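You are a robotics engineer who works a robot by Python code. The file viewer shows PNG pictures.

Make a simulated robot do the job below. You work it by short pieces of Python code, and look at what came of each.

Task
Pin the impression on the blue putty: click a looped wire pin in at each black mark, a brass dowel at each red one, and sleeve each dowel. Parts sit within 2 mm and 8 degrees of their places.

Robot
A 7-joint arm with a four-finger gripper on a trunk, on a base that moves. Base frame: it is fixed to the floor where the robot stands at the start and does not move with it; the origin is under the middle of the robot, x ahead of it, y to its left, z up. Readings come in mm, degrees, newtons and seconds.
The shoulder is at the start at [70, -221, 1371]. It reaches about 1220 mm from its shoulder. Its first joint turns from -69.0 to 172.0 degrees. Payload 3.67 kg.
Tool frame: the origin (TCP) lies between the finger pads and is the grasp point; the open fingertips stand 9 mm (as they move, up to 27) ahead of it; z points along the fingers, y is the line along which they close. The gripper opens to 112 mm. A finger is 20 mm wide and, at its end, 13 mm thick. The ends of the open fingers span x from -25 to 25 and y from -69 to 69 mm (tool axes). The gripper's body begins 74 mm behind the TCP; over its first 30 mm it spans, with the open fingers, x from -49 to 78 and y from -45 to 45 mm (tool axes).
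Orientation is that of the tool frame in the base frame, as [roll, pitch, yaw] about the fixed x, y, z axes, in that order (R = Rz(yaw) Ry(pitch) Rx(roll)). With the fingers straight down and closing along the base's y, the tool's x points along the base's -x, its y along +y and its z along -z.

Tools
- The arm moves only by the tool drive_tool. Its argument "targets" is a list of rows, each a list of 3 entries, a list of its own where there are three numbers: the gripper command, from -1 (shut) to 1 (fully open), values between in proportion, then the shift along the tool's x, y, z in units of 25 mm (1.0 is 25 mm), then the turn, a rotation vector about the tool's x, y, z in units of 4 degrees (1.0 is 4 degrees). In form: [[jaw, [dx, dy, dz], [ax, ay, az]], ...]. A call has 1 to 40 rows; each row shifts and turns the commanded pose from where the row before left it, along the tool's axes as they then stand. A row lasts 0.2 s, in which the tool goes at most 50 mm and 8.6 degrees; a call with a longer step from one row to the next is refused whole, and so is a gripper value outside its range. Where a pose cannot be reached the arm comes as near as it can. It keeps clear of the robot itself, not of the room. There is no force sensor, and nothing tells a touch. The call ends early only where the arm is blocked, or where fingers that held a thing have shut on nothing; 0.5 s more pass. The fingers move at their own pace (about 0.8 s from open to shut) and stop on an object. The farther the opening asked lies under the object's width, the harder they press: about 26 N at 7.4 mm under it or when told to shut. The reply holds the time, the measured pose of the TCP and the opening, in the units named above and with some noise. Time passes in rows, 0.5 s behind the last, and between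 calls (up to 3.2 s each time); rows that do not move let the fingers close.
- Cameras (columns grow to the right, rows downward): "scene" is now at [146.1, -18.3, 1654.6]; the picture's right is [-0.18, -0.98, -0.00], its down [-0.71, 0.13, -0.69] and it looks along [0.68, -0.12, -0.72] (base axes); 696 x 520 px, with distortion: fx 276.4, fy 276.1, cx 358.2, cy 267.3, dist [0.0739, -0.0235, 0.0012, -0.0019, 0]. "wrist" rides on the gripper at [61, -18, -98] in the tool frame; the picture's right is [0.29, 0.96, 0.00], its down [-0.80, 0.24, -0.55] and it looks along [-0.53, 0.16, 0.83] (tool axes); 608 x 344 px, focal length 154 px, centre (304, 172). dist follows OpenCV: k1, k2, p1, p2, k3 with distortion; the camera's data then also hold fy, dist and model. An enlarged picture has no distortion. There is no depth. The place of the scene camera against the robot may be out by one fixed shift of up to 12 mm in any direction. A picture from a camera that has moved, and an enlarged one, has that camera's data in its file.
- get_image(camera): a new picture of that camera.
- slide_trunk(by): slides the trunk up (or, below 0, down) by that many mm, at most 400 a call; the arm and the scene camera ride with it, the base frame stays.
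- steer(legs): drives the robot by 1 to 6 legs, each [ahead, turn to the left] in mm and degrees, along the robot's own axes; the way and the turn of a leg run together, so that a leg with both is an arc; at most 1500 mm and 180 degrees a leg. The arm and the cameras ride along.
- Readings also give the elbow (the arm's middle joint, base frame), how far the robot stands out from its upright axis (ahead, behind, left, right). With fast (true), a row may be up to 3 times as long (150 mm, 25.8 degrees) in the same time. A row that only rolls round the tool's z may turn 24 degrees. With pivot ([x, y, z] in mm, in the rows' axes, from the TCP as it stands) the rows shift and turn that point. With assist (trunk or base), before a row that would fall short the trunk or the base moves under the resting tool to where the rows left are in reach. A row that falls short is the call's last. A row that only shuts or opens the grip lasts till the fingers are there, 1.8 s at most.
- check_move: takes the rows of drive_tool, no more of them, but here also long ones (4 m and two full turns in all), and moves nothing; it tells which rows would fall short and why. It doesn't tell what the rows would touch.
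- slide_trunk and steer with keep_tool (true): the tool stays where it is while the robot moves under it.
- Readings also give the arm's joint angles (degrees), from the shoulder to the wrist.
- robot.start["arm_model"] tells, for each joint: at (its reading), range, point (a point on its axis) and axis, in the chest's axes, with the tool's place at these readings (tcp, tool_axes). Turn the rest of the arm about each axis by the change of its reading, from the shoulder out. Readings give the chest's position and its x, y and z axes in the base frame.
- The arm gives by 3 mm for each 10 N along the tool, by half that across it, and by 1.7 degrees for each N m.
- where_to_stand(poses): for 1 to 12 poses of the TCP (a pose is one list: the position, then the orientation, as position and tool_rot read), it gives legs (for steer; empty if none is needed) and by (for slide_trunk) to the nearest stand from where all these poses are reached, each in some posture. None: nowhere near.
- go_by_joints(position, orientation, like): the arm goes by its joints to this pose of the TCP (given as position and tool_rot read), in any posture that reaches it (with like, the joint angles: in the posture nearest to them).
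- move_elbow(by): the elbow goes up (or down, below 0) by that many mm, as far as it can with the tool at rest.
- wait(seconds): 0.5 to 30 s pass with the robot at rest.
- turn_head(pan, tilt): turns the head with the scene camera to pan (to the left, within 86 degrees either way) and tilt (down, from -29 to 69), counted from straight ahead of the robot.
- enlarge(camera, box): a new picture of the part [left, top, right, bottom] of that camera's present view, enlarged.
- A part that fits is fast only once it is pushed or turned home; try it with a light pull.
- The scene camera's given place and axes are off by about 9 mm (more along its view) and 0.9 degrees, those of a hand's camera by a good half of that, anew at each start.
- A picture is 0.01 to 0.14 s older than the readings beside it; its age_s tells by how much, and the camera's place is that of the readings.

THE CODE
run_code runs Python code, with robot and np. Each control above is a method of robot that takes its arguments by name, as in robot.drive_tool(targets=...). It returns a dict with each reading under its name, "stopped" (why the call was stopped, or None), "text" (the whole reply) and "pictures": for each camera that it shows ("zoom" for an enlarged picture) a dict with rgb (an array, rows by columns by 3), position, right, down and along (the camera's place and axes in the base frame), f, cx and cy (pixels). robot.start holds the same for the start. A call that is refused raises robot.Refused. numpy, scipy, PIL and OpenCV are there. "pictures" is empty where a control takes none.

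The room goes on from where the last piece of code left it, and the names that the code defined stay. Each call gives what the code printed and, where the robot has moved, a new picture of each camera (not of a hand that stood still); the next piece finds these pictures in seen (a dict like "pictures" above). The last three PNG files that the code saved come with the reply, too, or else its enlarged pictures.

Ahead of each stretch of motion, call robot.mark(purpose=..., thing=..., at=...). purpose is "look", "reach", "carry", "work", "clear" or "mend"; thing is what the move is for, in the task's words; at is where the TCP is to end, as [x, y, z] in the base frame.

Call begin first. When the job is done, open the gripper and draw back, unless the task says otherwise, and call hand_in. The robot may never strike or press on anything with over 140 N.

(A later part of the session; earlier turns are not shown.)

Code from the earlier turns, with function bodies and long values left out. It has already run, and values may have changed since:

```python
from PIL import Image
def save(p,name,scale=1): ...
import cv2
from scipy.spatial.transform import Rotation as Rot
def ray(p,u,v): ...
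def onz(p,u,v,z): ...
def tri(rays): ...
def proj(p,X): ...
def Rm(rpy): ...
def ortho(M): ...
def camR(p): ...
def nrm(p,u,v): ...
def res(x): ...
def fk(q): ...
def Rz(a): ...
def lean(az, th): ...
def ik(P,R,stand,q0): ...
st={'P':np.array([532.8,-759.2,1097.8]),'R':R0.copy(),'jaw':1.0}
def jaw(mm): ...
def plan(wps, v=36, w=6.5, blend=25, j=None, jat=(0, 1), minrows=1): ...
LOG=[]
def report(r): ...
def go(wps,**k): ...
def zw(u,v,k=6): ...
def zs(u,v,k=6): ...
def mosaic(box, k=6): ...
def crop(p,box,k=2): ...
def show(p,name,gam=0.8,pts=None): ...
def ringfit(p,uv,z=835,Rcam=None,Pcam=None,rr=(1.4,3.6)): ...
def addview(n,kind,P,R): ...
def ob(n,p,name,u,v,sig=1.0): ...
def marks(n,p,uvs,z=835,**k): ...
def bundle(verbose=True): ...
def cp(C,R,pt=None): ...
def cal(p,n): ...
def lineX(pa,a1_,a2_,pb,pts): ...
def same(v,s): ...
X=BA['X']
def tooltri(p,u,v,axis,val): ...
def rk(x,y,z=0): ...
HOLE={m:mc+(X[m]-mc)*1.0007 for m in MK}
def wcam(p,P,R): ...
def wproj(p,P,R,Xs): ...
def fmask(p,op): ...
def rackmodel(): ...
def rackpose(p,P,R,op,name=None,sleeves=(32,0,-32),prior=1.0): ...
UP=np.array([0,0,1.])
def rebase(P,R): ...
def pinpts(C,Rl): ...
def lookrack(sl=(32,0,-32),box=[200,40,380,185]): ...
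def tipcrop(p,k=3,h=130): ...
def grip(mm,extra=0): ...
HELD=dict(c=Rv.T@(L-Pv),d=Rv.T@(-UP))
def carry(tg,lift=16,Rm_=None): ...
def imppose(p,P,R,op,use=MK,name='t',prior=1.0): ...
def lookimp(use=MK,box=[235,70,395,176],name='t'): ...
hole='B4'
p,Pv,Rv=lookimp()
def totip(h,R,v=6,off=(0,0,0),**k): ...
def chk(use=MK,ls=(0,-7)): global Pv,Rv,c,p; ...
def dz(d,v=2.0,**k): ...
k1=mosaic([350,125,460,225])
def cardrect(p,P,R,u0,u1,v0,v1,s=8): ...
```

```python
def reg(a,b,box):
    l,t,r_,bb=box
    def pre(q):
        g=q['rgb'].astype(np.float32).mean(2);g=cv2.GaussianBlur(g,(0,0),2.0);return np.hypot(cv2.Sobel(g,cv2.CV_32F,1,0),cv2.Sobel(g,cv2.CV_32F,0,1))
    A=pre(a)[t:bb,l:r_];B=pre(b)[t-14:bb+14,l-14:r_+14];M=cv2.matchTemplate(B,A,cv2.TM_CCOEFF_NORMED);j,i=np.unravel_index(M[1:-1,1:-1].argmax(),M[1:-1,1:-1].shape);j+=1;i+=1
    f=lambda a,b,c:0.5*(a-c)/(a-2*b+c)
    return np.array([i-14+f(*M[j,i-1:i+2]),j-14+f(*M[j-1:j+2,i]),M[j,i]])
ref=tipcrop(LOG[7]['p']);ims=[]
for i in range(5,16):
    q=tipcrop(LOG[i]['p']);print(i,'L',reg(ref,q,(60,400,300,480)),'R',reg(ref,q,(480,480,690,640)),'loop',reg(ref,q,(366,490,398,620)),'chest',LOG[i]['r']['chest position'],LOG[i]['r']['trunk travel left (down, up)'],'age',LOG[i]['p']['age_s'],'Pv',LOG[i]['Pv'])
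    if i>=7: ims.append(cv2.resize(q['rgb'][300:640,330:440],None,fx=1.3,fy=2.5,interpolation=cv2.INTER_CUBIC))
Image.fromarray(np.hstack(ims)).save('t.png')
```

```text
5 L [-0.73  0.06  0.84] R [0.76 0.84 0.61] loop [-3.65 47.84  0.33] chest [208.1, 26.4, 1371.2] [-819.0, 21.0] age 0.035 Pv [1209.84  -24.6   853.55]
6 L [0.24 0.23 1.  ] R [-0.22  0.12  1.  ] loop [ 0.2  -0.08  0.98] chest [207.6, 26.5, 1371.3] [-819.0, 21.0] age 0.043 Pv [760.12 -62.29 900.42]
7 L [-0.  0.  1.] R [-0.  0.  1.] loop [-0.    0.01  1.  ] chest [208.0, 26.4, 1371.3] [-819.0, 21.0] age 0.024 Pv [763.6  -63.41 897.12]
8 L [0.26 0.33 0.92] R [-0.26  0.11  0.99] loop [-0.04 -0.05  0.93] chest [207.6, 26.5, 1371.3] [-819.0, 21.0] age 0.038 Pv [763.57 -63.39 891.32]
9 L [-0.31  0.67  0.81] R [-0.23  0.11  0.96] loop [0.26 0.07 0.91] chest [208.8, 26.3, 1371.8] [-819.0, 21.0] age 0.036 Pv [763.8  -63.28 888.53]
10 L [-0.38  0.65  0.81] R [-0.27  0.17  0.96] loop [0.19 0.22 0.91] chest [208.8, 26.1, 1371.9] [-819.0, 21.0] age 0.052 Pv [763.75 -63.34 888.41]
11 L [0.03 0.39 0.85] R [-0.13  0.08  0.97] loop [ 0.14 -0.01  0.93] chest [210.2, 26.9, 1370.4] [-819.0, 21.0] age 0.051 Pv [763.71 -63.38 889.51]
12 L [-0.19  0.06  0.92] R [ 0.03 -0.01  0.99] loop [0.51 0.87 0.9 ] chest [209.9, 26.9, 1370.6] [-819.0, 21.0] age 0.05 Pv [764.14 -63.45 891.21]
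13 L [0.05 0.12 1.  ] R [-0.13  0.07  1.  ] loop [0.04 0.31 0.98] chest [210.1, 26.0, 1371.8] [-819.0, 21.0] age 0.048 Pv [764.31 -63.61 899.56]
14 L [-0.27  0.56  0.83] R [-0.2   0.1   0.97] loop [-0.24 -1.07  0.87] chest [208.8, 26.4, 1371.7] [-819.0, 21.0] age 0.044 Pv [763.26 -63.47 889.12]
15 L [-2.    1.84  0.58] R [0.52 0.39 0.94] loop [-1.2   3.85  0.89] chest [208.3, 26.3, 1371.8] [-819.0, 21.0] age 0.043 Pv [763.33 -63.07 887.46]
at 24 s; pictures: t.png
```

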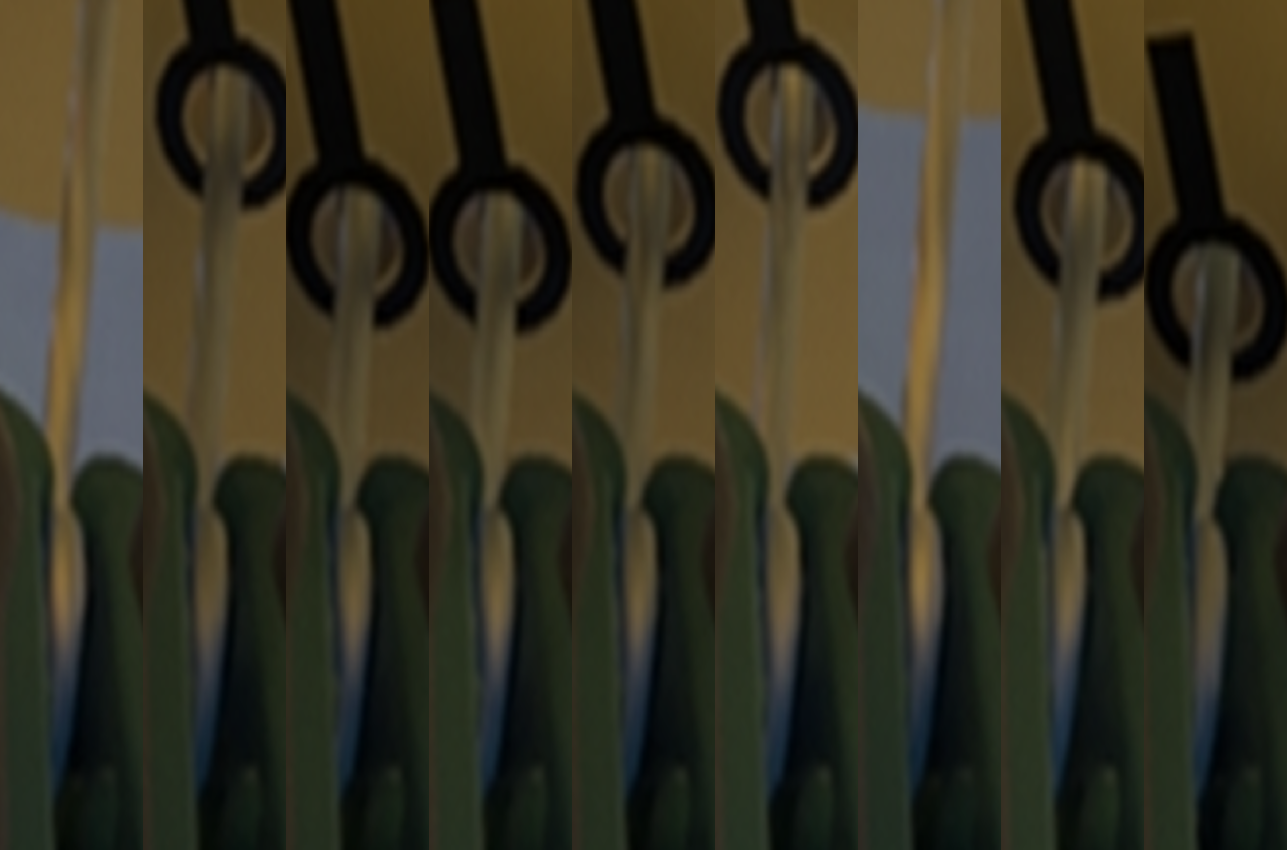

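```python
cum=np.zeros(3);prevP=None
reb={3,4,5,6,7,8,13,14}
for i in range(2,16):
    e=LOG[i]['Pv']-LOG[i]['P'] if 'Pv' in LOG[i] else np.array([-0.1,2.4,-1.9])
    if i in reb: base=cum.copy()
    elif i==2: base=np.zeros(3)
    cum=base+e
    r=LOG[i]['r'];A=ortho(np.array(r['chest axes']).T);C=np.array(r['chest position'])
    rv=Rot.from_matrix(A@Rz(14.55).T).as_rotvec();sway=C-[208.8,26.6,1371.5]+np.cross(rv,LOG[i]['Pm']-C)
    pf=C+A@fk(LOG[i]['q'])[0]
    print(i,'cum',cum,'sway',sway,'rest',cum-sway,'rot',np.degrees(rv),'fk-vis',pf-LOG[i].get('Pv',LOG[i]['Pm']),r['robot x, y, heading'])
print(LOG[10]['r']['text'])
```

```text
2 cum [-0.1  2.4 -1.9] sway [-0.92  0.59 -0.6 ] rest [ 0.82  1.81 -1.3 ] rot [0.   0.02 0.03] fk-vis [-2.78 -0.89  1.04] [209.5, 26.0, 14.8]
3 cum [ 1.88  1.55 -0.3 ] sway [-0.98  0.55 -0.53] rest [2.86 0.99 0.22] rot [0.01 0.01 0.03] fk-vis [-3.07 -0.12  0.79] [209.5, 26.0, 14.8]
4 cum [ 2.85  1.65 -0.02] sway [-0.89  0.49 -0.74] rest [3.75 1.16 0.72] rot [0.01 0.02 0.03] fk-vis [-2.93 -1.36  0.75] [209.5, 26.0, 14.8]
5 cum [ 2.92  1.43 -0.58] sway [-0.84  0.5  -0.64] rest [3.76 0.93 0.06] rot [0.01 0.02 0.03] fk-vis [-3.02 -0.65  1.13] [209.5, 26.0, 14.8]
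6 cum [-0.65  2.64 -2.27] sway [-1.15  0.27 -0.22] rest [ 0.51  2.37 -2.05] rot [0.01 0.   0.03] fk-vis [-2.5   0.16  0.65] [209.5, 26.0, 14.8]
7 cum [-0.51  2.74 -2.65] sway [-0.9   0.23 -0.4 ] rest [ 0.39  2.51 -2.24] rot [0.01 0.02 0.03] fk-vis [-2.07  0.61  0.66] [209.5, 26.0, 14.8]
8 cum [-0.5   2.85 -0.33] sway [-1.15  0.28 -0.22] rest [ 0.66  2.58 -0.11] rot [0.01 0.   0.03] fk-vis [-1.88  0.94  1.11] [209.5, 26.0, 14.8]
9 cum [-0.27  2.97 -0.12] sway [ 0.15 -0.04  0.42] rest [-0.41  3.01 -0.54] rot [-0.   -0.01  0.03] fk-vis [-0.79  0.1   1.59] [209.5, 26.0, 14.8]
10 cum [-0.31  2.9   1.76] sway [ 0.17 -0.11  0.52] rest [-0.48  3.01  1.24] rot [ 0.01 -0.01  0.03] fk-vis [-0.31  0.09  1.44] [209.5, 26.0, 14.8]
11 cum [-0.35  2.87 -3.14] sway [ 1.21  0.78 -1.41] rest [-1.56  2.09 -1.73] rot [0.01 0.03 0.04] fk-vis [-0.66  0.39  0.34] [209.5, 26.0, 14.8]
12 cum [ 0.07  2.8  -2.44] sway [ 1.01  0.73 -1.09] rest [-0.94  2.07 -1.35] rot [0.01 0.02 0.04] fk-vis [-0.29  0.8   0.68] [209.5, 26.0, 14.8]
13 cum [0.68 2.76 0.32] sway [ 1.36 -0.23  0.29] rest [-0.68  2.98  0.02] rot [ 0.01 -0.    0.03] fk-vis [ 0.22 -0.22  1.71] [209.5, 26.0, 14.8]
14 cum [0.52 2.81 0.44] sway [0.11 0.23 0.25] rest [0.41 2.58 0.19] rot [ 0.01 -0.01  0.03] fk-vis [-0.83  0.32  2.04] [209.5, 26.0, 14.8]
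15 cum [0.59 3.21 2.78] sway [-0.23  0.12  0.53] rest [0.82 3.09 2.25] rot [ 0.02 -0.03  0.03] fk-vis [-1.4   0.15  1.45] [209.5, 26.0, 14.8]
time_s: 19.9
position: [764.0, -64.2, 888.1]
tool_rot: [179.8, 34.9, 87.0]
opening: 1.1
joint angles: [114.0, -6.1, 9.8, 117.8, 109.1, 39.5, 10.2]
elbow: [785.9, 13.3, 1545.1]
joints allow a turn about the tool's z of: [80.0, -180.0]
trunk travel left (down, up): [-819.0, 21.0]
robot x, y, heading: [209.5, 26.0, 14.8]
stands out: [642.0, 280.0, 300.0, 300.0]
chest position: [208.8, 26.1, 1371.9]
chest axes: [[0.9678, 0.2518, 0.0003], [-0.2518, 0.9678, 0.0001], [-0.0002, -0.0001, 1.0]]
head pan, tilt: [-10.1, 46.4]
at 24 s; pictures: none, as the robot has not moved
```

```python
old=LOG[-1]['p'];oldP=LOG[-1]['Pv'].copy()
chk();print('moved since',Pv-oldP,old['position'],p['position'],seen['wrist']['position'])
q=tipcrop(p);print('L',reg(ref,q,(60,400,300,480)),'R',reg(ref,q,(480,480,690,640)),'loop',reg(ref,q,(366,490,398,620)))
A=LOG[12]['p'];ca=crop(A,[(350-235)*6,(125-70)*6,(395-235)*6,(176-70)*6],1);cb=crop(k1,[0,0,270,306],1)
print('12 vs later',reg(ca,cb,(100,150,250,285)),A['position'],k1['position'])
print([ (i,l['r']['time_s']) for i,l in enumerate(LOG)])
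```

```text
imp fit n 448 med 0.12 vs reading [0.13 0.03 0.36] [0.1  0.06 0.08] rad [2.68 1.67 3.03 2.02]
vision-command [-0.08  0.46  2.46] [-0.16 -0.04  0.  ]
tip rel hole [-0.05  0.32 -8.55] tilt [ 0.52 -0.17]
moved since [0. 0. 0.] [750.9  44.3 933.1] [750.9  44.3 933.1] [750.9  44.3 933.1]
L [-2.03  1.85  0.58] R [0.53 0.38 0.94] loop [-1.18  3.86  0.88]
12 vs later [0.05 0.02 1.  ] [752.8  41.7 937.8] [752.8  41.7 937.8]
[(0, 4.6), (1, 6.4), (2, 9.9), (3, 11.6), (4, 12.2), (5, 12.8), (6, 16.9), (7, 17.5), (8, 19.0), (9, 19.6), (10, 19.9), (11, 20.6), (12, 21.1), (13, 21.8), (14, 23.3), (15, 24.1)]
at 24 s; pictures: c.png
```

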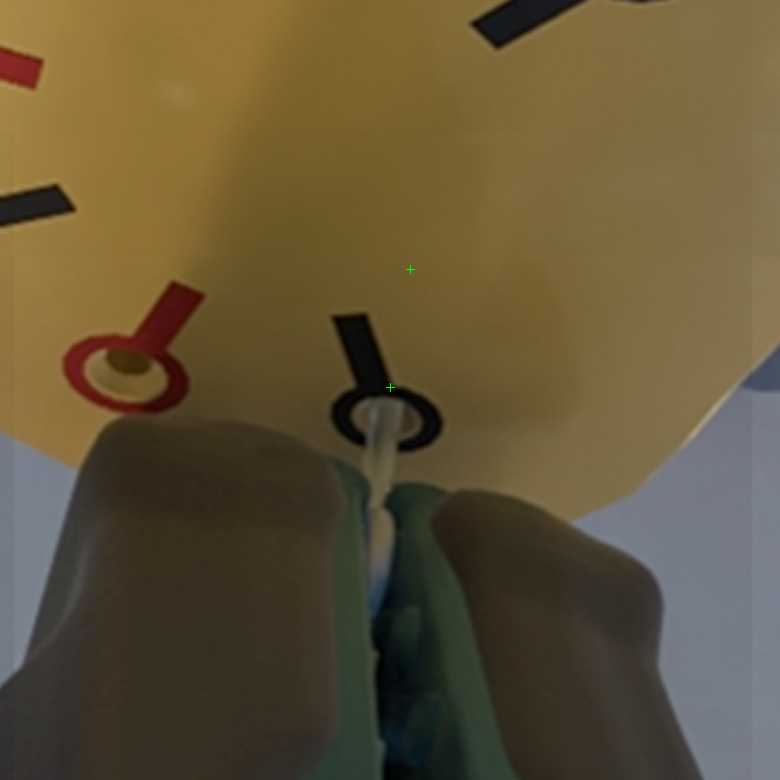

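```python
def flex():
    q=tipcrop(p);print('flex L',reg(ref,q,(60,400,300,480)),'R',reg(ref,q,(480,480,690,640)),'part',reg(ref,q,(366,490,398,620)))
r=robot.wait(seconds=0.5);report(r);chk();flex()
```

```text
# 16 t 24.6 stopped None pos [763.2 -62.9 886.9] err [-0.21  0.63  1.9 ] rot err [-0.16 -0.02 -0.24] open 1.3 q [113.9, -6.6, 9.6, 117.8, 109.3, 39.3, 10.3] elbow [788.3, 13.5, 1546.4] chest [208.4, 26.4, 1371.7]
imp fit n 429 med 0.12 vs reading [0.16 0.07 0.19] [0.03 0.01 0.24] rad [2.68 1.67 3.03 2.02]
vision-command [-0.05  0.7   2.09] [-0.14 -0.01  0.01]
tip rel hole [-0.04  0.58 -8.92] tilt [ 0.49 -0.14]
flex L [0.1  0.27 0.5 ] R [-0.23  0.16  0.94] part [-2.67  9.87  0.73]
at 25 s; pictures: scene, wrist, c.png
```

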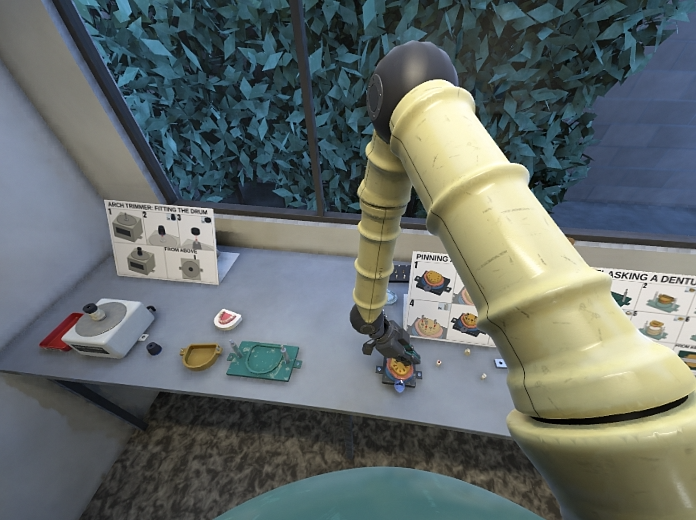

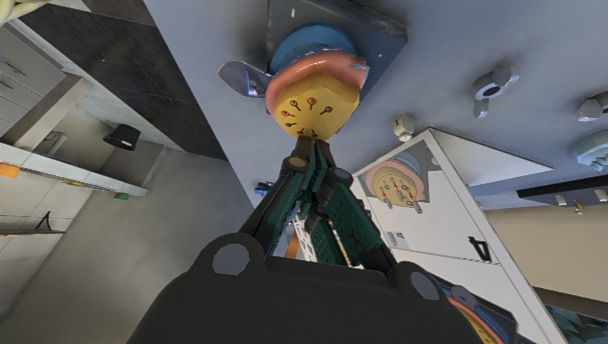

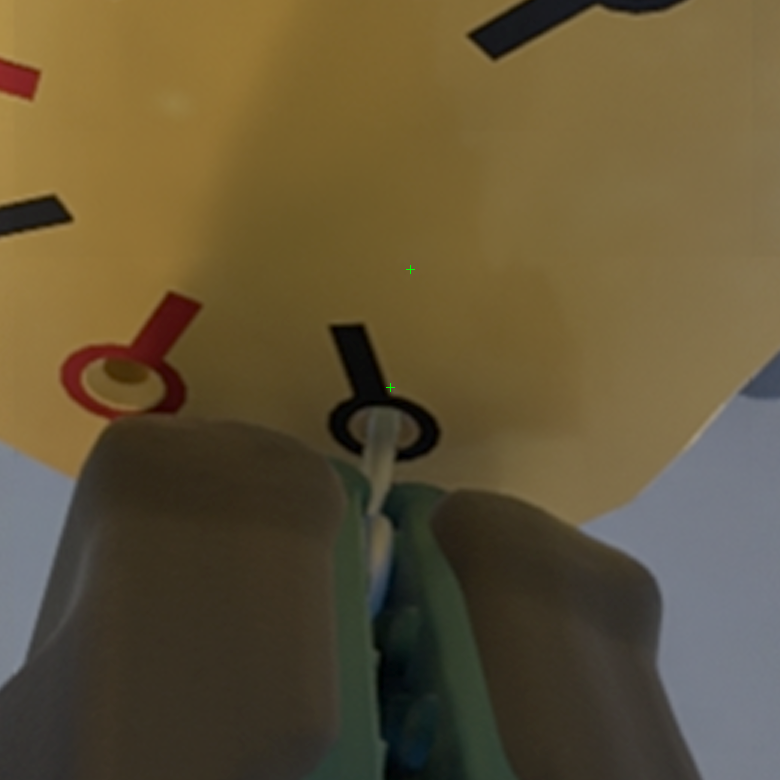

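```python
def go(wps,settle=1,**k):
    rows,P,R,_=plan(wps,**k)
    rows+=[[rows[-1][0],[0,0,0],[0,0,0]]]*settle
    r=robot.drive_tool(targets=rows)
    st.update(P=P,R=R,jaw=rows[-1][0]);print('rows',len(rows),end=' ');report(r)
    if r['stopped']: print(r['text'])
    return r
dz(4.0,v=2.5);chk();flex()
```

```text
rows 3 # 17 t 25.3 stopped None pos [763.4 -63.1 887.5] err [-0.01  0.43 -1.5 ] rot err [-0.16  0.06  0.  ] open 1.3 q [114.1, -6.4, 9.7, 117.9, 109.3, 39.2, 10.2] elbow [787.0, 14.0, 1548.2] chest [209.0, 26.4, 1371.5]
imp fit n 449 med 0.12 vs reading [0.1  0.14 0.25] [0.17 0.05 0.04] rad [2.68 1.67 3.03 2.01]
vision-command [ 0.09  0.56 -1.25] [0.02 0.11 0.04]
tip rel hole [-0.01  0.57 -8.25] tilt [0.38 0.01]
flex L [-1.    1.95  0.62] R [-0.13  0.09  0.95] part [-2.39  9.87  0.76]
at 25 s; pictures: scene, wrist, c.png
```

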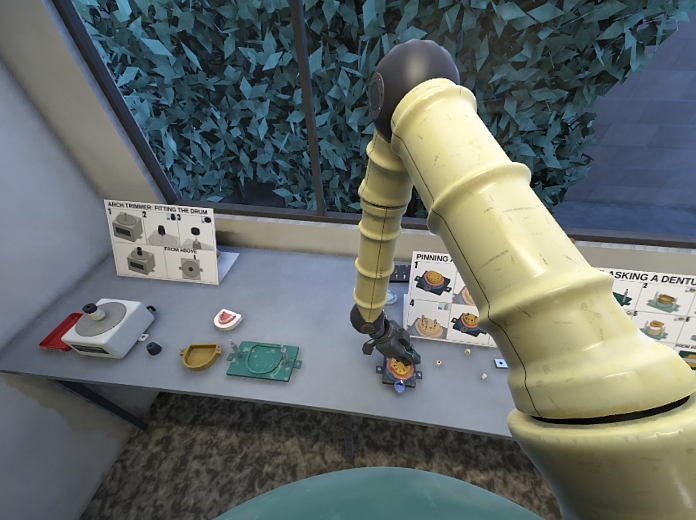

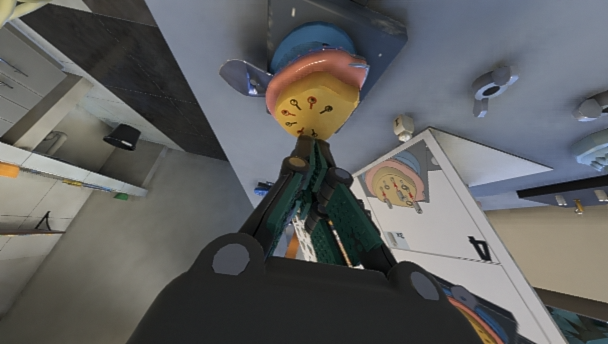

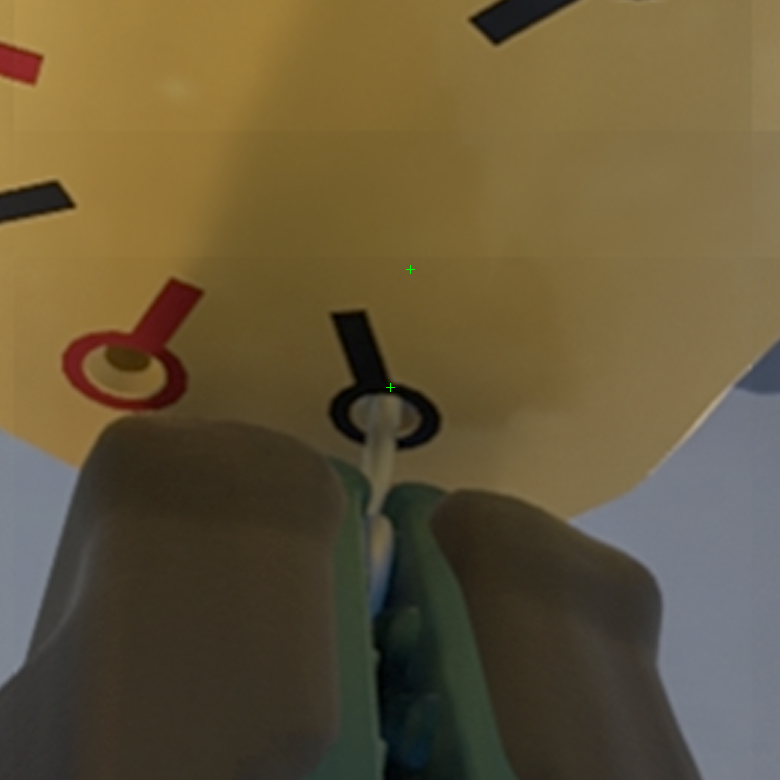

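```python
r=robot.wait(seconds=1.0);report(r);chk();flex()
```

```text
# 18 t 26.3 stopped None pos [763.4 -63.1 887.5] err [-0.01  0.43 -1.5 ] rot err [-0.16  0.06 -0.1 ] open 1.3 q [114.1, -6.4, 9.7, 117.9, 109.3, 39.2, 10.2] elbow [787.0, 14.0, 1548.2] chest [209.0, 26.5, 1371.7]
imp fit n 449 med 0.12 vs reading [0.1  0.13 0.25] [0.18 0.05 0.11] rad [2.68 1.67 3.03 2.02]
vision-command [ 0.08  0.56 -1.26] [0.02 0.11 0.02]
tip rel hole [-0.01  0.57 -8.26] tilt [0.38 0.02]
flex L [-1.07  1.86  0.62] R [-0.13  0.1   0.95] part [-2.47  9.94  0.76]
at 26 s; pictures: scene, wrist, c.png
```

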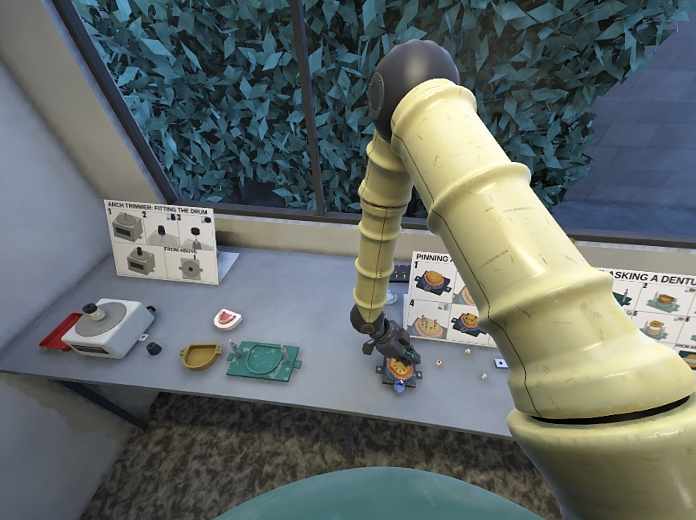

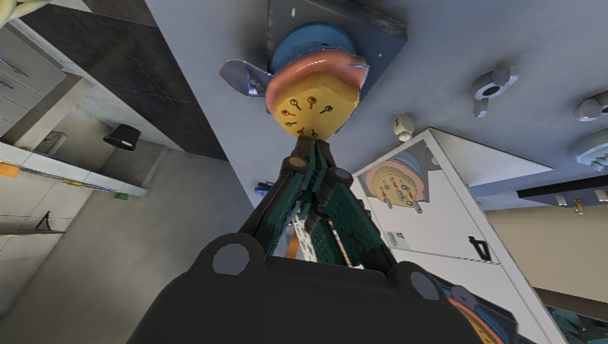

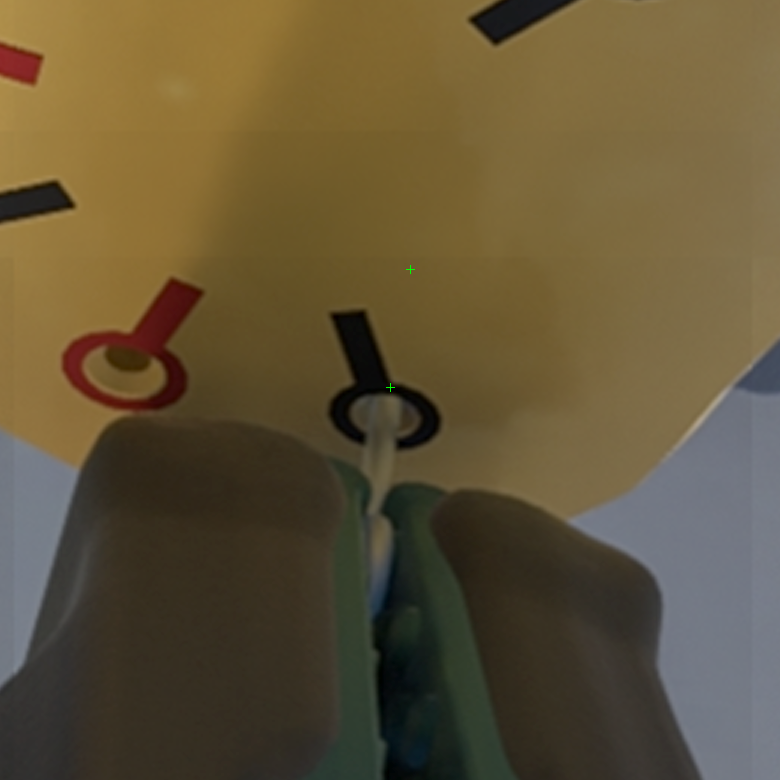

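```python
dz(1.0,v=2.5,settle=2);chk();flex()
```

```text
rows 3 # 19 t 27.0 stopped None pos [762.9 -63.4 888.4] err [-0.51  0.13 -1.6 ] rot err [-0.06 -0.03 -0.24] open 1.3 q [114.2, -6.5, 9.6, 118.1, 109.1, 39.1, 10.5] elbow [784.1, 13.4, 1550.7] chest [209.7, 26.5, 1371.0]
imp fit n 456 med 0.11 vs reading [ 0.28  0.39 -0.41] [0.13 0.   0.23] rad [2.68 1.67 3.03 2.02]
vision-command [-0.23  0.51 -2.01] [ 0.07 -0.02 -0.01]
tip rel hole [-0.21  0.57 -8.01] tilt [0.51 0.07]
flex L [-0.63  1.4   0.66] R [-0.05  0.05  0.95] part [-2.73  9.71  0.8 ]
at 27 s; pictures: scene, wrist, c.png
```

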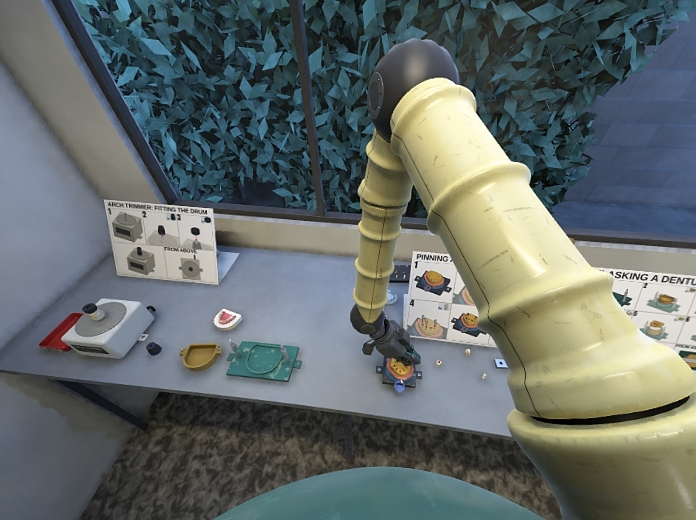

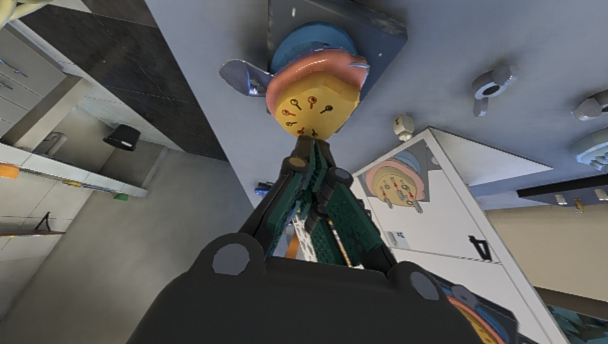

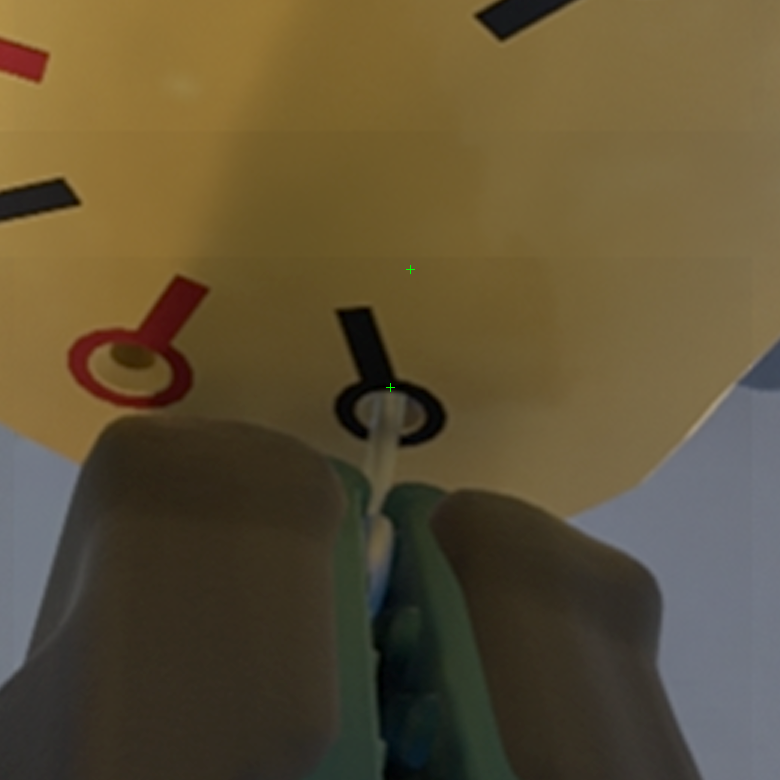

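```python
dz(1.6,v=1.0,settle=2);chk();flex()
```

```text
rows 4 # 20 t 27.9 stopped None pos [763.1 -64.1 889.3] err [-0.31 -0.57 -2.3 ] rot err [-0.06 -0.03 -0.24] open 1.3 q [114.2, -6.5, 9.6, 118.2, 109.1, 39.0, 10.6] elbow [788.9, 16.6, 1549.5] chest [209.9, 26.5, 1371.0]
imp fit n 494 med 0.12 vs reading [-0.09  1.07 -0.71] [ 0.18 -0.    0.21] rad [2.68 1.68 3.03 2.01]
vision-command [-0.4   0.5  -3.01] [ 0.11 -0.03 -0.03]
tip rel hole [-0.38  0.59 -7.4 ] tilt [0.51 0.11]
flex L [-0.99  1.02  0.8 ] R [ 0.23 -0.08  0.96] part [-2.62  9.37  0.78]
at 28 s; pictures: scene, wrist, c.png
```

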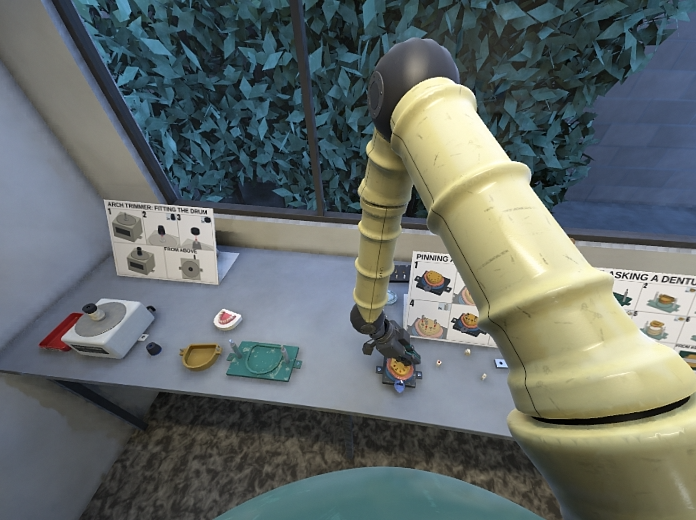

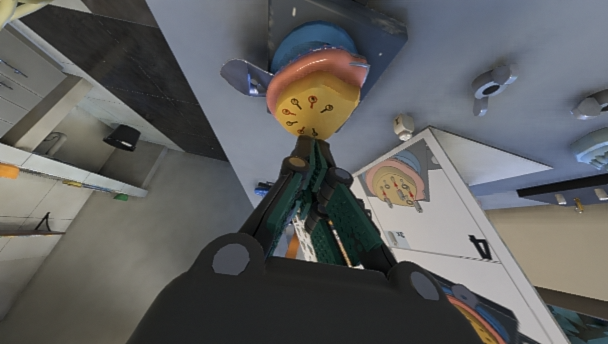

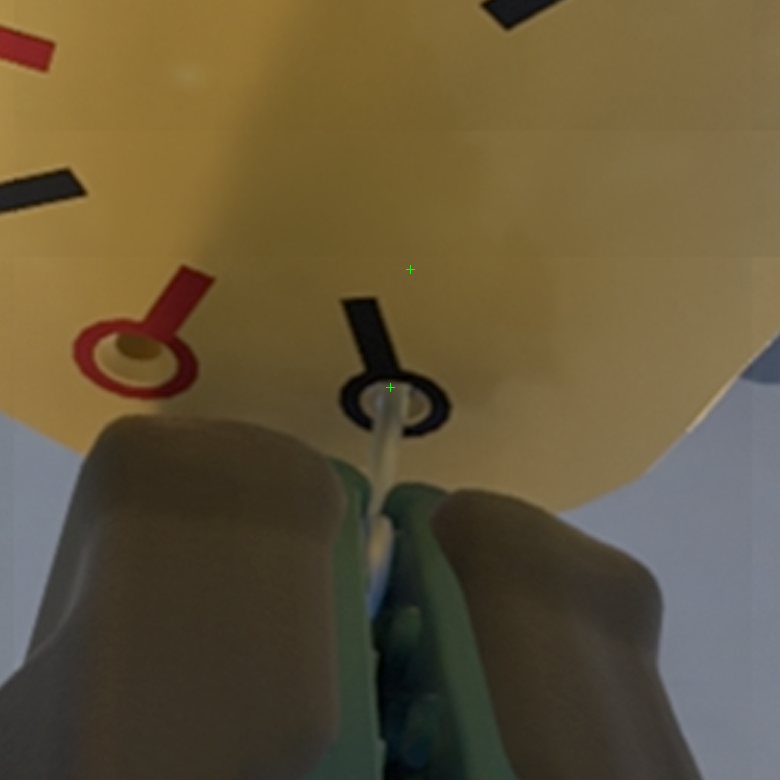

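```python
dz(1.5,v=1.0,settle=2);chk();flex()
```

```text
rows 4 # 21 t 28.8 stopped None pos [763.3 -64.6 889.1] err [-0.11 -1.07 -4.  ] rot err [ 0.04 -0.03  0.06] open 1.3 q [114.4, -6.3, 9.7, 118.2, 109.1, 39.0, 10.3] elbow [785.6, 12.6, 1551.1] chest [209.8, 26.7, 1371.1]
imp fit n 526 med 0.11 vs reading [0.04 1.28 0.94] [ 0.22  0.14 -0.03] rad [2.68 1.67 3.03 2.01]
vision-command [-0.07  0.21 -3.06] [0.25 0.11 0.03]
tip rel hole [-0.17  0.42 -5.94] tilt [0.37 0.25]
flex L [-0.07  0.25  0.86] R [0.03 0.01 0.98] part [-2.67  9.75  0.76]
at 29 s; pictures: scene, wrist, c.png
```

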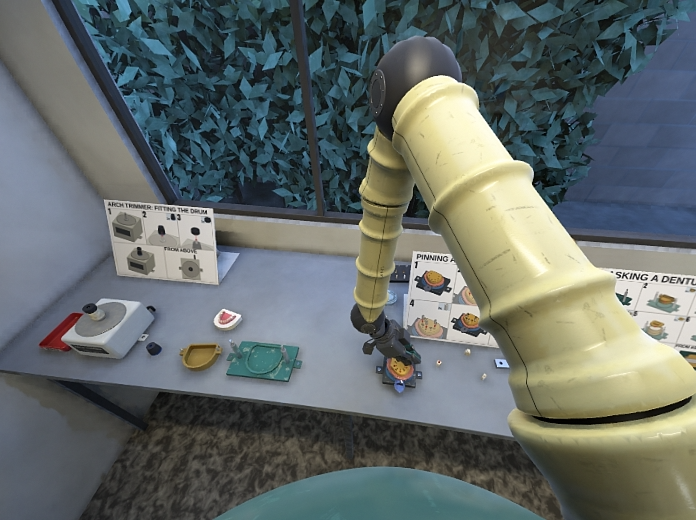

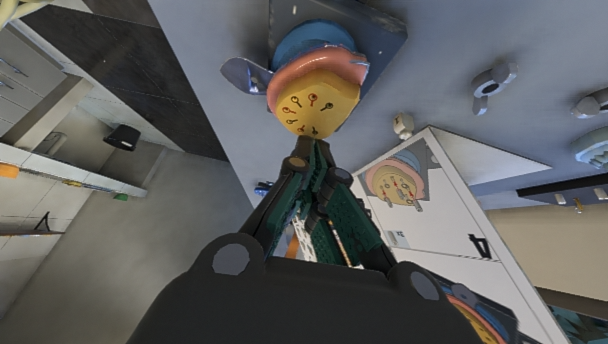

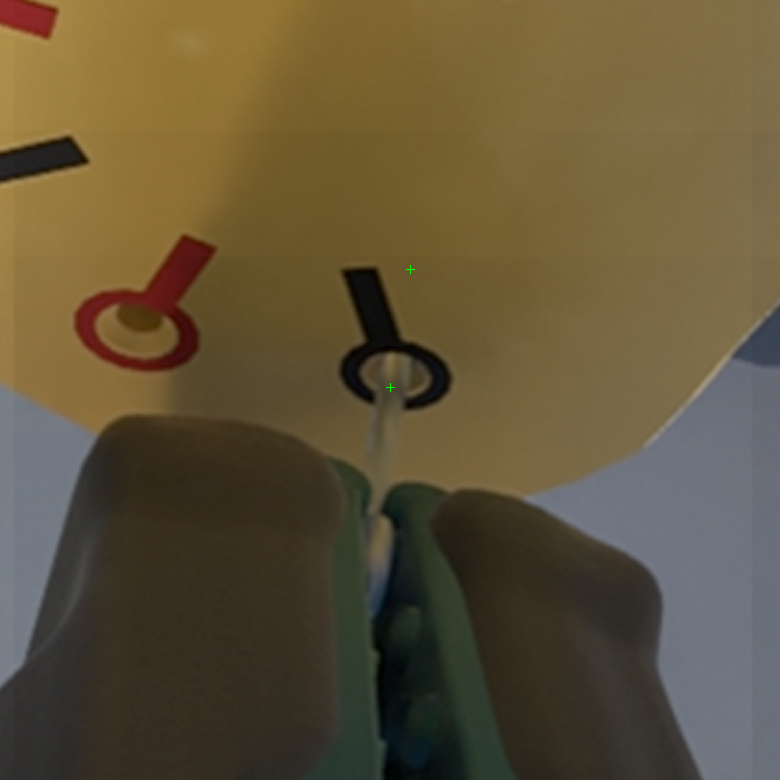

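```python
for i in range(4):
    dz(2.0,v=1.0,settle=2);chk();flex()
    if (Pv+Rv@HELD['tip']-HOLE[hole])[2]>1.5: break
```

```text
rows 4 # 22 t 29.8 stopped None pos [763.7 -63.4 892.4] err [ 0.29  0.13 -2.7 ] rot err [ 0.03 -0.12  0.02] open 1.3 q [114.7, -6.3, 9.7, 118.5, 109.1, 39.0, 10.4] elbow [786.6, 13.5, 1555.0] chest [209.6, 26.7, 1371.2]
imp fit n 554 med 0.11 vs reading [-0.63 -0.35 -0.22] [ 0.2   0.14 -0.  ] rad [2.68 1.68 3.03 2.02]
vision-command [-0.34 -0.23 -2.92] [0.23 0.02 0.02]
tip rel hole [-0.36 -0.03 -3.8 ] tilt [0.46 0.23]
flex L [-0.07  0.1   0.95] R [-0.01 -0.01  1.  ] part [-2.54  9.02  0.77]
rows 4 # 23 t 30.6 stopped None pos [762.6 -63.4 894.7] err [-0.81  0.13 -2.4 ] rot err [-0.07 -0.19 -0.02] open 1.7 q [114.9, -6.3, 9.8, 118.6, 109.2, 39.2, 10.4] elbow [787.1, 11.9, 1553.0] chest [209.6, 26.5, 1371.1]
imp fit n 566 med 0.12 vs reading [ 0.15 -0.27 -0.  ] [0.16 0.14 0.01] rad [2.68 1.68 3.03 2.02]
vision-command [-0.66 -0.14 -2.4 ] [ 0.09 -0.05 -0.02]
tip rel hole [-0.62 -0.06 -1.3 ] tilt [0.53 0.09]
flex L [-0.29 -0.12  0.97] R [ 0.17 -0.08  1.  ] part [-2.72  8.94  0.81]
rows 4 # 24 t 31.7 stopped None pos [762.2 -63.7 897.1] err [-1.21 -0.17 -2.  ] rot err [ 0.04  0.05 -0.1 ] open 1.0 q [115.1, -6.1, 9.9, 118.8, 109.4, 39.5, 10.0] elbow [786.0, 10.1, 1557.4] chest [209.4, 26.4, 1371.1]
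imp fit n 574 med 0.12 vs reading [ 0.12 -0.48 -0.03] [-0.07  0.05  0.09] rad [2.68 1.67 3.03 2.02]
vision-command [-1.09 -0.65 -2.03] [-0.03  0.1  -0.01]
tip rel hole [-1.18 -0.68  1.07] tilt [ 0.38 -0.03]
flex L [0.11 0.09 1.  ] R [-0.07  0.03  1.  ] part [-2.6   9.51  0.82]
rows 4 # 25 t 32.6 stopped None pos [763.3 -65.2 899.1] err [-0.11 -1.67 -2.  ] rot err [ 0.04  0.05 -0.1 ] open 1.0 q [115.4, -6.0, 10.0, 118.8, 109.5, 39.6, 9.8] elbow [784.6, 9.7, 1558.5] chest [209.5, 26.6, 1371.1]
imp fit n 576 med 0.12 vs reading [-0.02  0.97  0.22] [-0.06  0.03  0.09] rad [2.68 1.67 3.03 2.02]
vision-command [-0.13 -0.7  -1.78] [-0.01  0.08 -0.01]
tip rel hole [-0.2  -0.71  3.32] tilt [ 0.4  -0.02]
flex L [0.09 0.15 1.  ] R [-0.05  0.05  1.  ] part [-2.58 10.06  0.81]
at 33 s; pictures: scene, wrist, c.png
```

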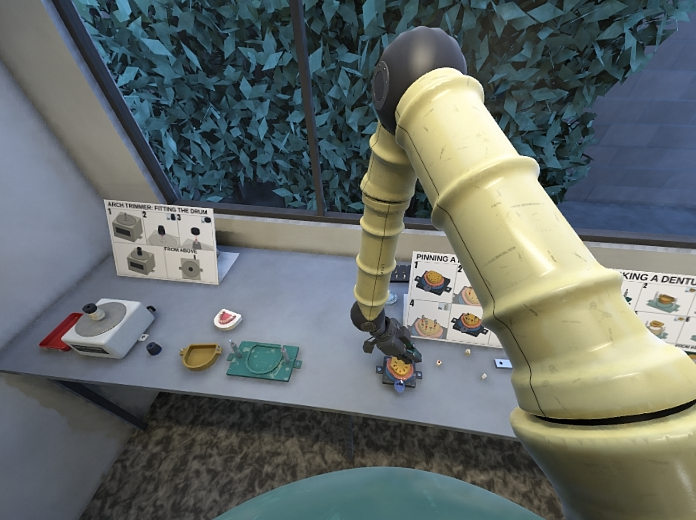

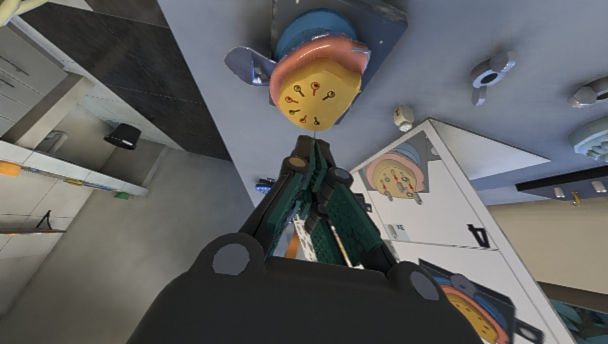

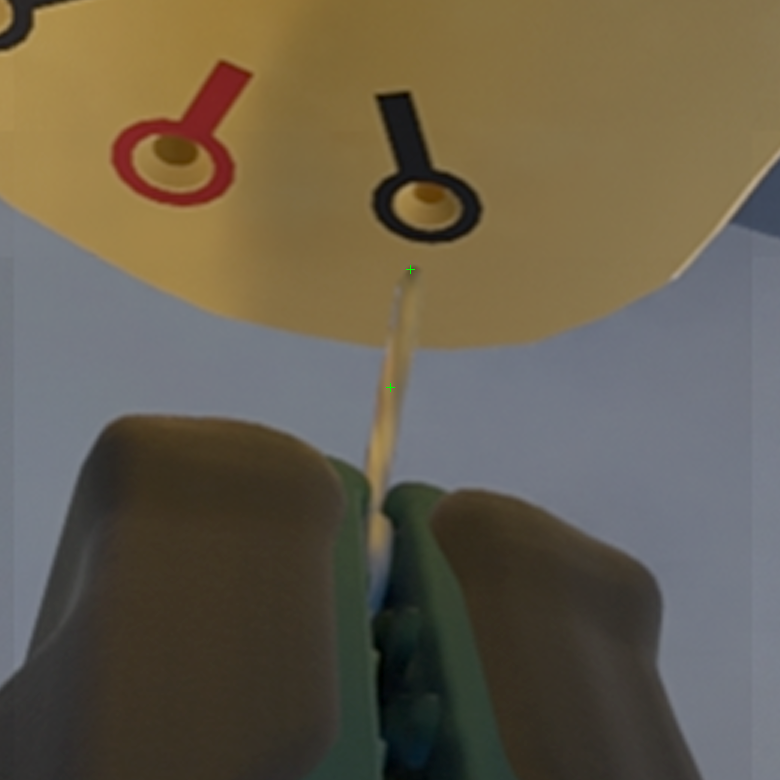

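```python
def cmdtip(): return st['P']+st['R']@HELD['tip']-HOLE[hole]
print(cmdtip())
dz(-6-cmdtip()[2],v=3,settle=1);chk();flex()
```

```text
[0.  0.  5.1]
rows 8 # 26 t 34.3 stopped None pos [762.8 -64.5 890.4] err [-0.61 -0.97  0.4 ] rot err [-0.37 -0.09 -0.18] open 1.0 q [114.2, -6.3, 9.8, 118.1, 109.1, 39.5, 10.5] elbow [788.1, 15.7, 1550.1] chest [209.2, 26.3, 1371.1]
imp fit n 535 med 0.12 vs reading [ 0.12  0.44 -0.69] [0.17 0.07 0.14] rad [2.68 1.67 3.03 2.02]
vision-command [-0.49 -0.54 -0.29] [-0.19 -0.03 -0.04]
tip rel hole [-0.46 -0.7  -6.31] tilt [ 0.51 -0.19]
flex L [-0.24  0.16  0.86] R [ 0.17 -0.04  0.98] part [-2.31  9.12  0.78]
at 34 s; pictures: scene, wrist, c.png
```

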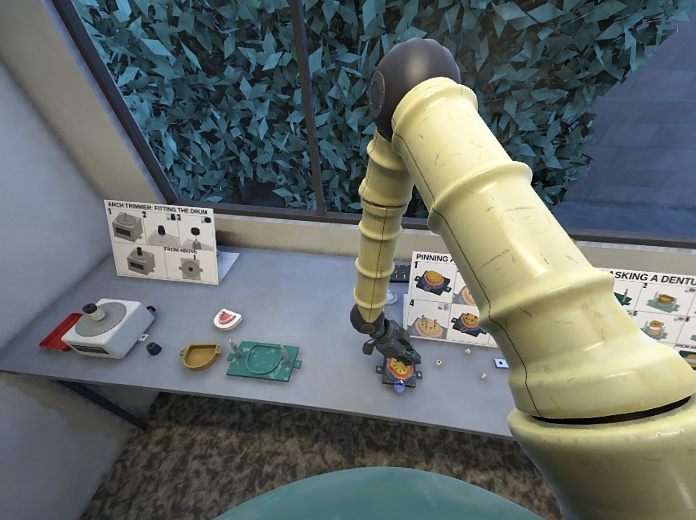

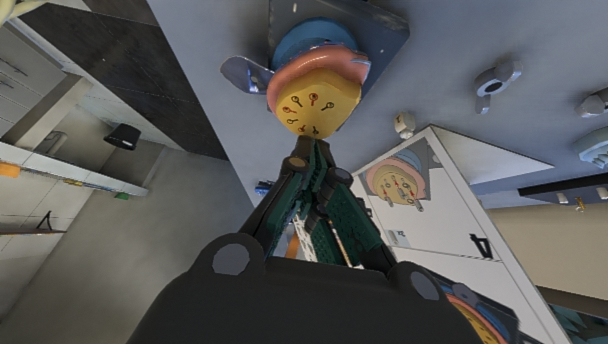

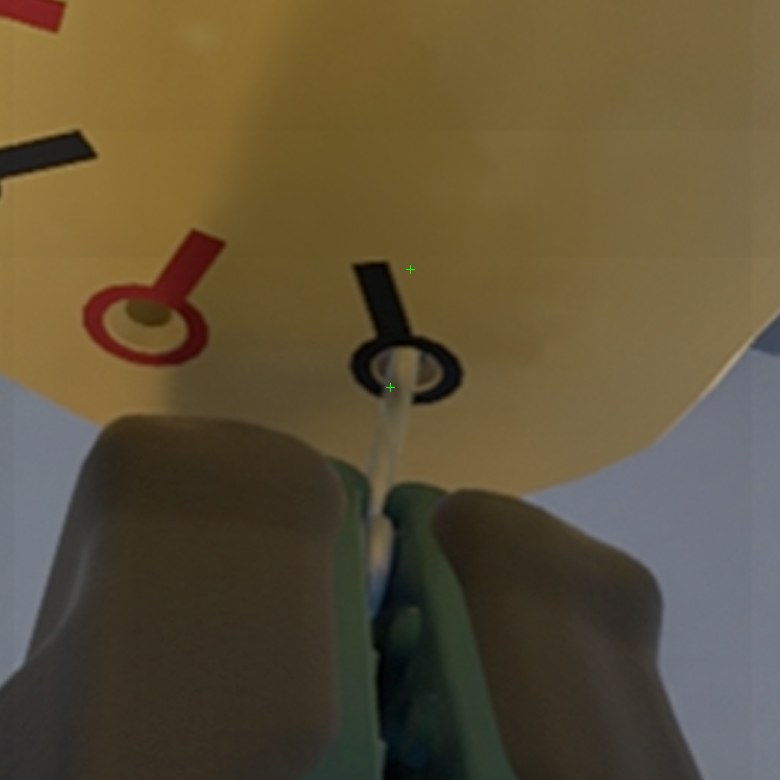

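```python
go([(st['P']+[0.4,-0.3,-7.5],st['R'])],v=4,settle=1);chk();flex()
```

```text
rows 3 # 27 t 35.0 stopped None pos [763.  -64.6 887.1] err [-0.81 -0.77  4.6 ] rot err [-0.17 -0.27 -0.07] open 1.0 q [113.8, -6.3, 9.6, 117.8, 108.8, 39.4, 10.7] elbow [788.5, 15.3, 1546.9] chest [208.1, 26.6, 1370.6]
imp fit n 423 med 0.11 vs reading [ 0.11  0.72 -0.93] [0.06 0.15 0.03] rad [2.68 1.67 3.03 2.02]
vision-command [-0.7  -0.06  3.67] [-0.11 -0.12 -0.04]
tip rel hole [-0.2  -0.45 -9.83] tilt [ 0.6  -0.11]
flex L [-4.67 -0.74  0.54] R [4.04 0.94 0.9 ] part [-3.71 47.64  0.26]
at 35 s; pictures: scene, wrist, c.png
```

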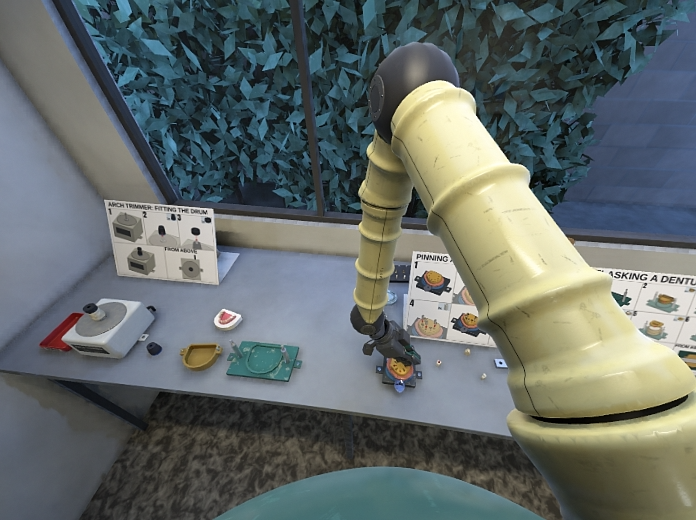

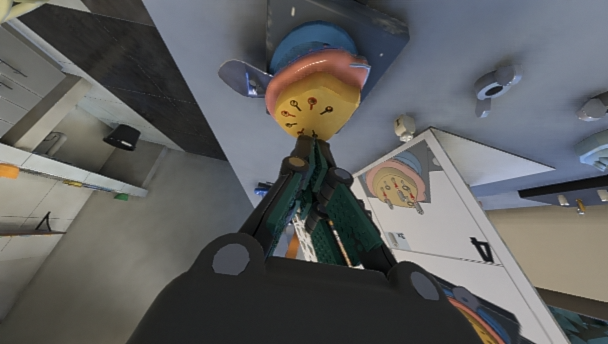

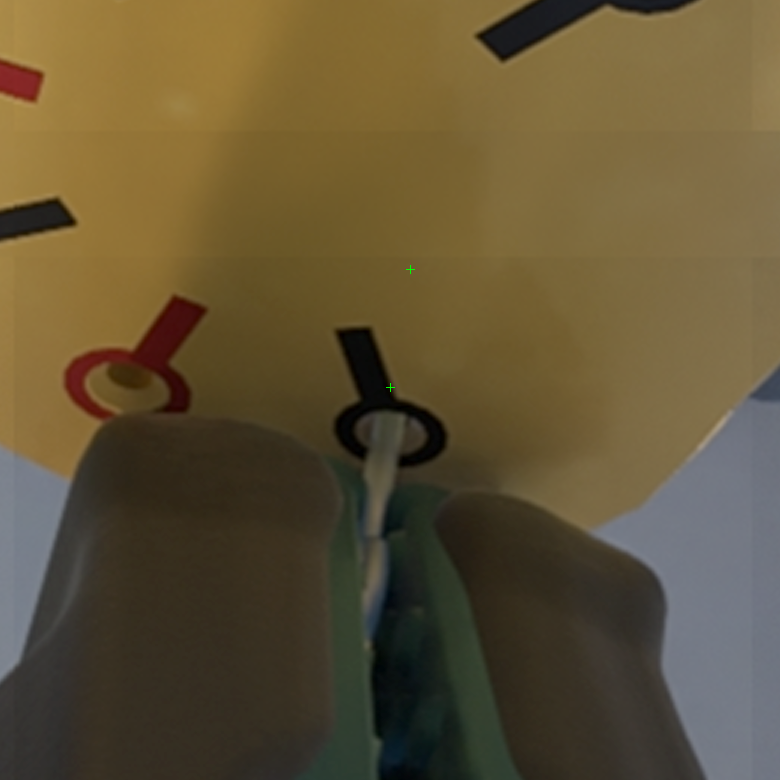

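```python
def strip(idx,name='t'):
    ims=[]
    for i in idx:
        q=tipcrop(LOG[i]['p']);im=cv2.resize(q['rgb'][240:660,330:450],None,fx=1.5,fy=2.0,interpolation=cv2.INTER_CUBIC);im=np.ascontiguousarray((255*(im/255.)**0.65).astype(np.uint8))
        cv2.putText(im,str(i),(3,20),0,0.7,(255,255,255),1);ims.append(im)
    Image.fromarray(np.hstack(ims)).save(name+'.png')
dz(6.3,v=2.5,settle=2);chk()
strip([7,18,25,26,27,28])
```

```text
rows 6 # 28 t 36.3 stopped None pos [762.8 -64.5 887.5] err [-1.01 -0.67 -1.3 ] rot err [-0.17 -0.27 -0.07] open 1.5 q [113.9, -6.4, 9.7, 118.0, 108.8, 39.4, 11.0] elbow [789.4, 14.7, 1547.4] chest [210.3, 26.2, 1370.9]
imp fit n 429 med 0.11 vs reading [ 0.12  0.63 -1.04] [0.02 0.11 0.  ] rad [2.68 1.68 3.04 2.02]
vision-command [-0.89 -0.04 -2.35] [-0.15 -0.15 -0.06]
tip rel hole [-0.36 -0.47 -9.56] tilt [ 0.64 -0.16]
at 36 s; pictures: scene, wrist, c.png, t.png
```

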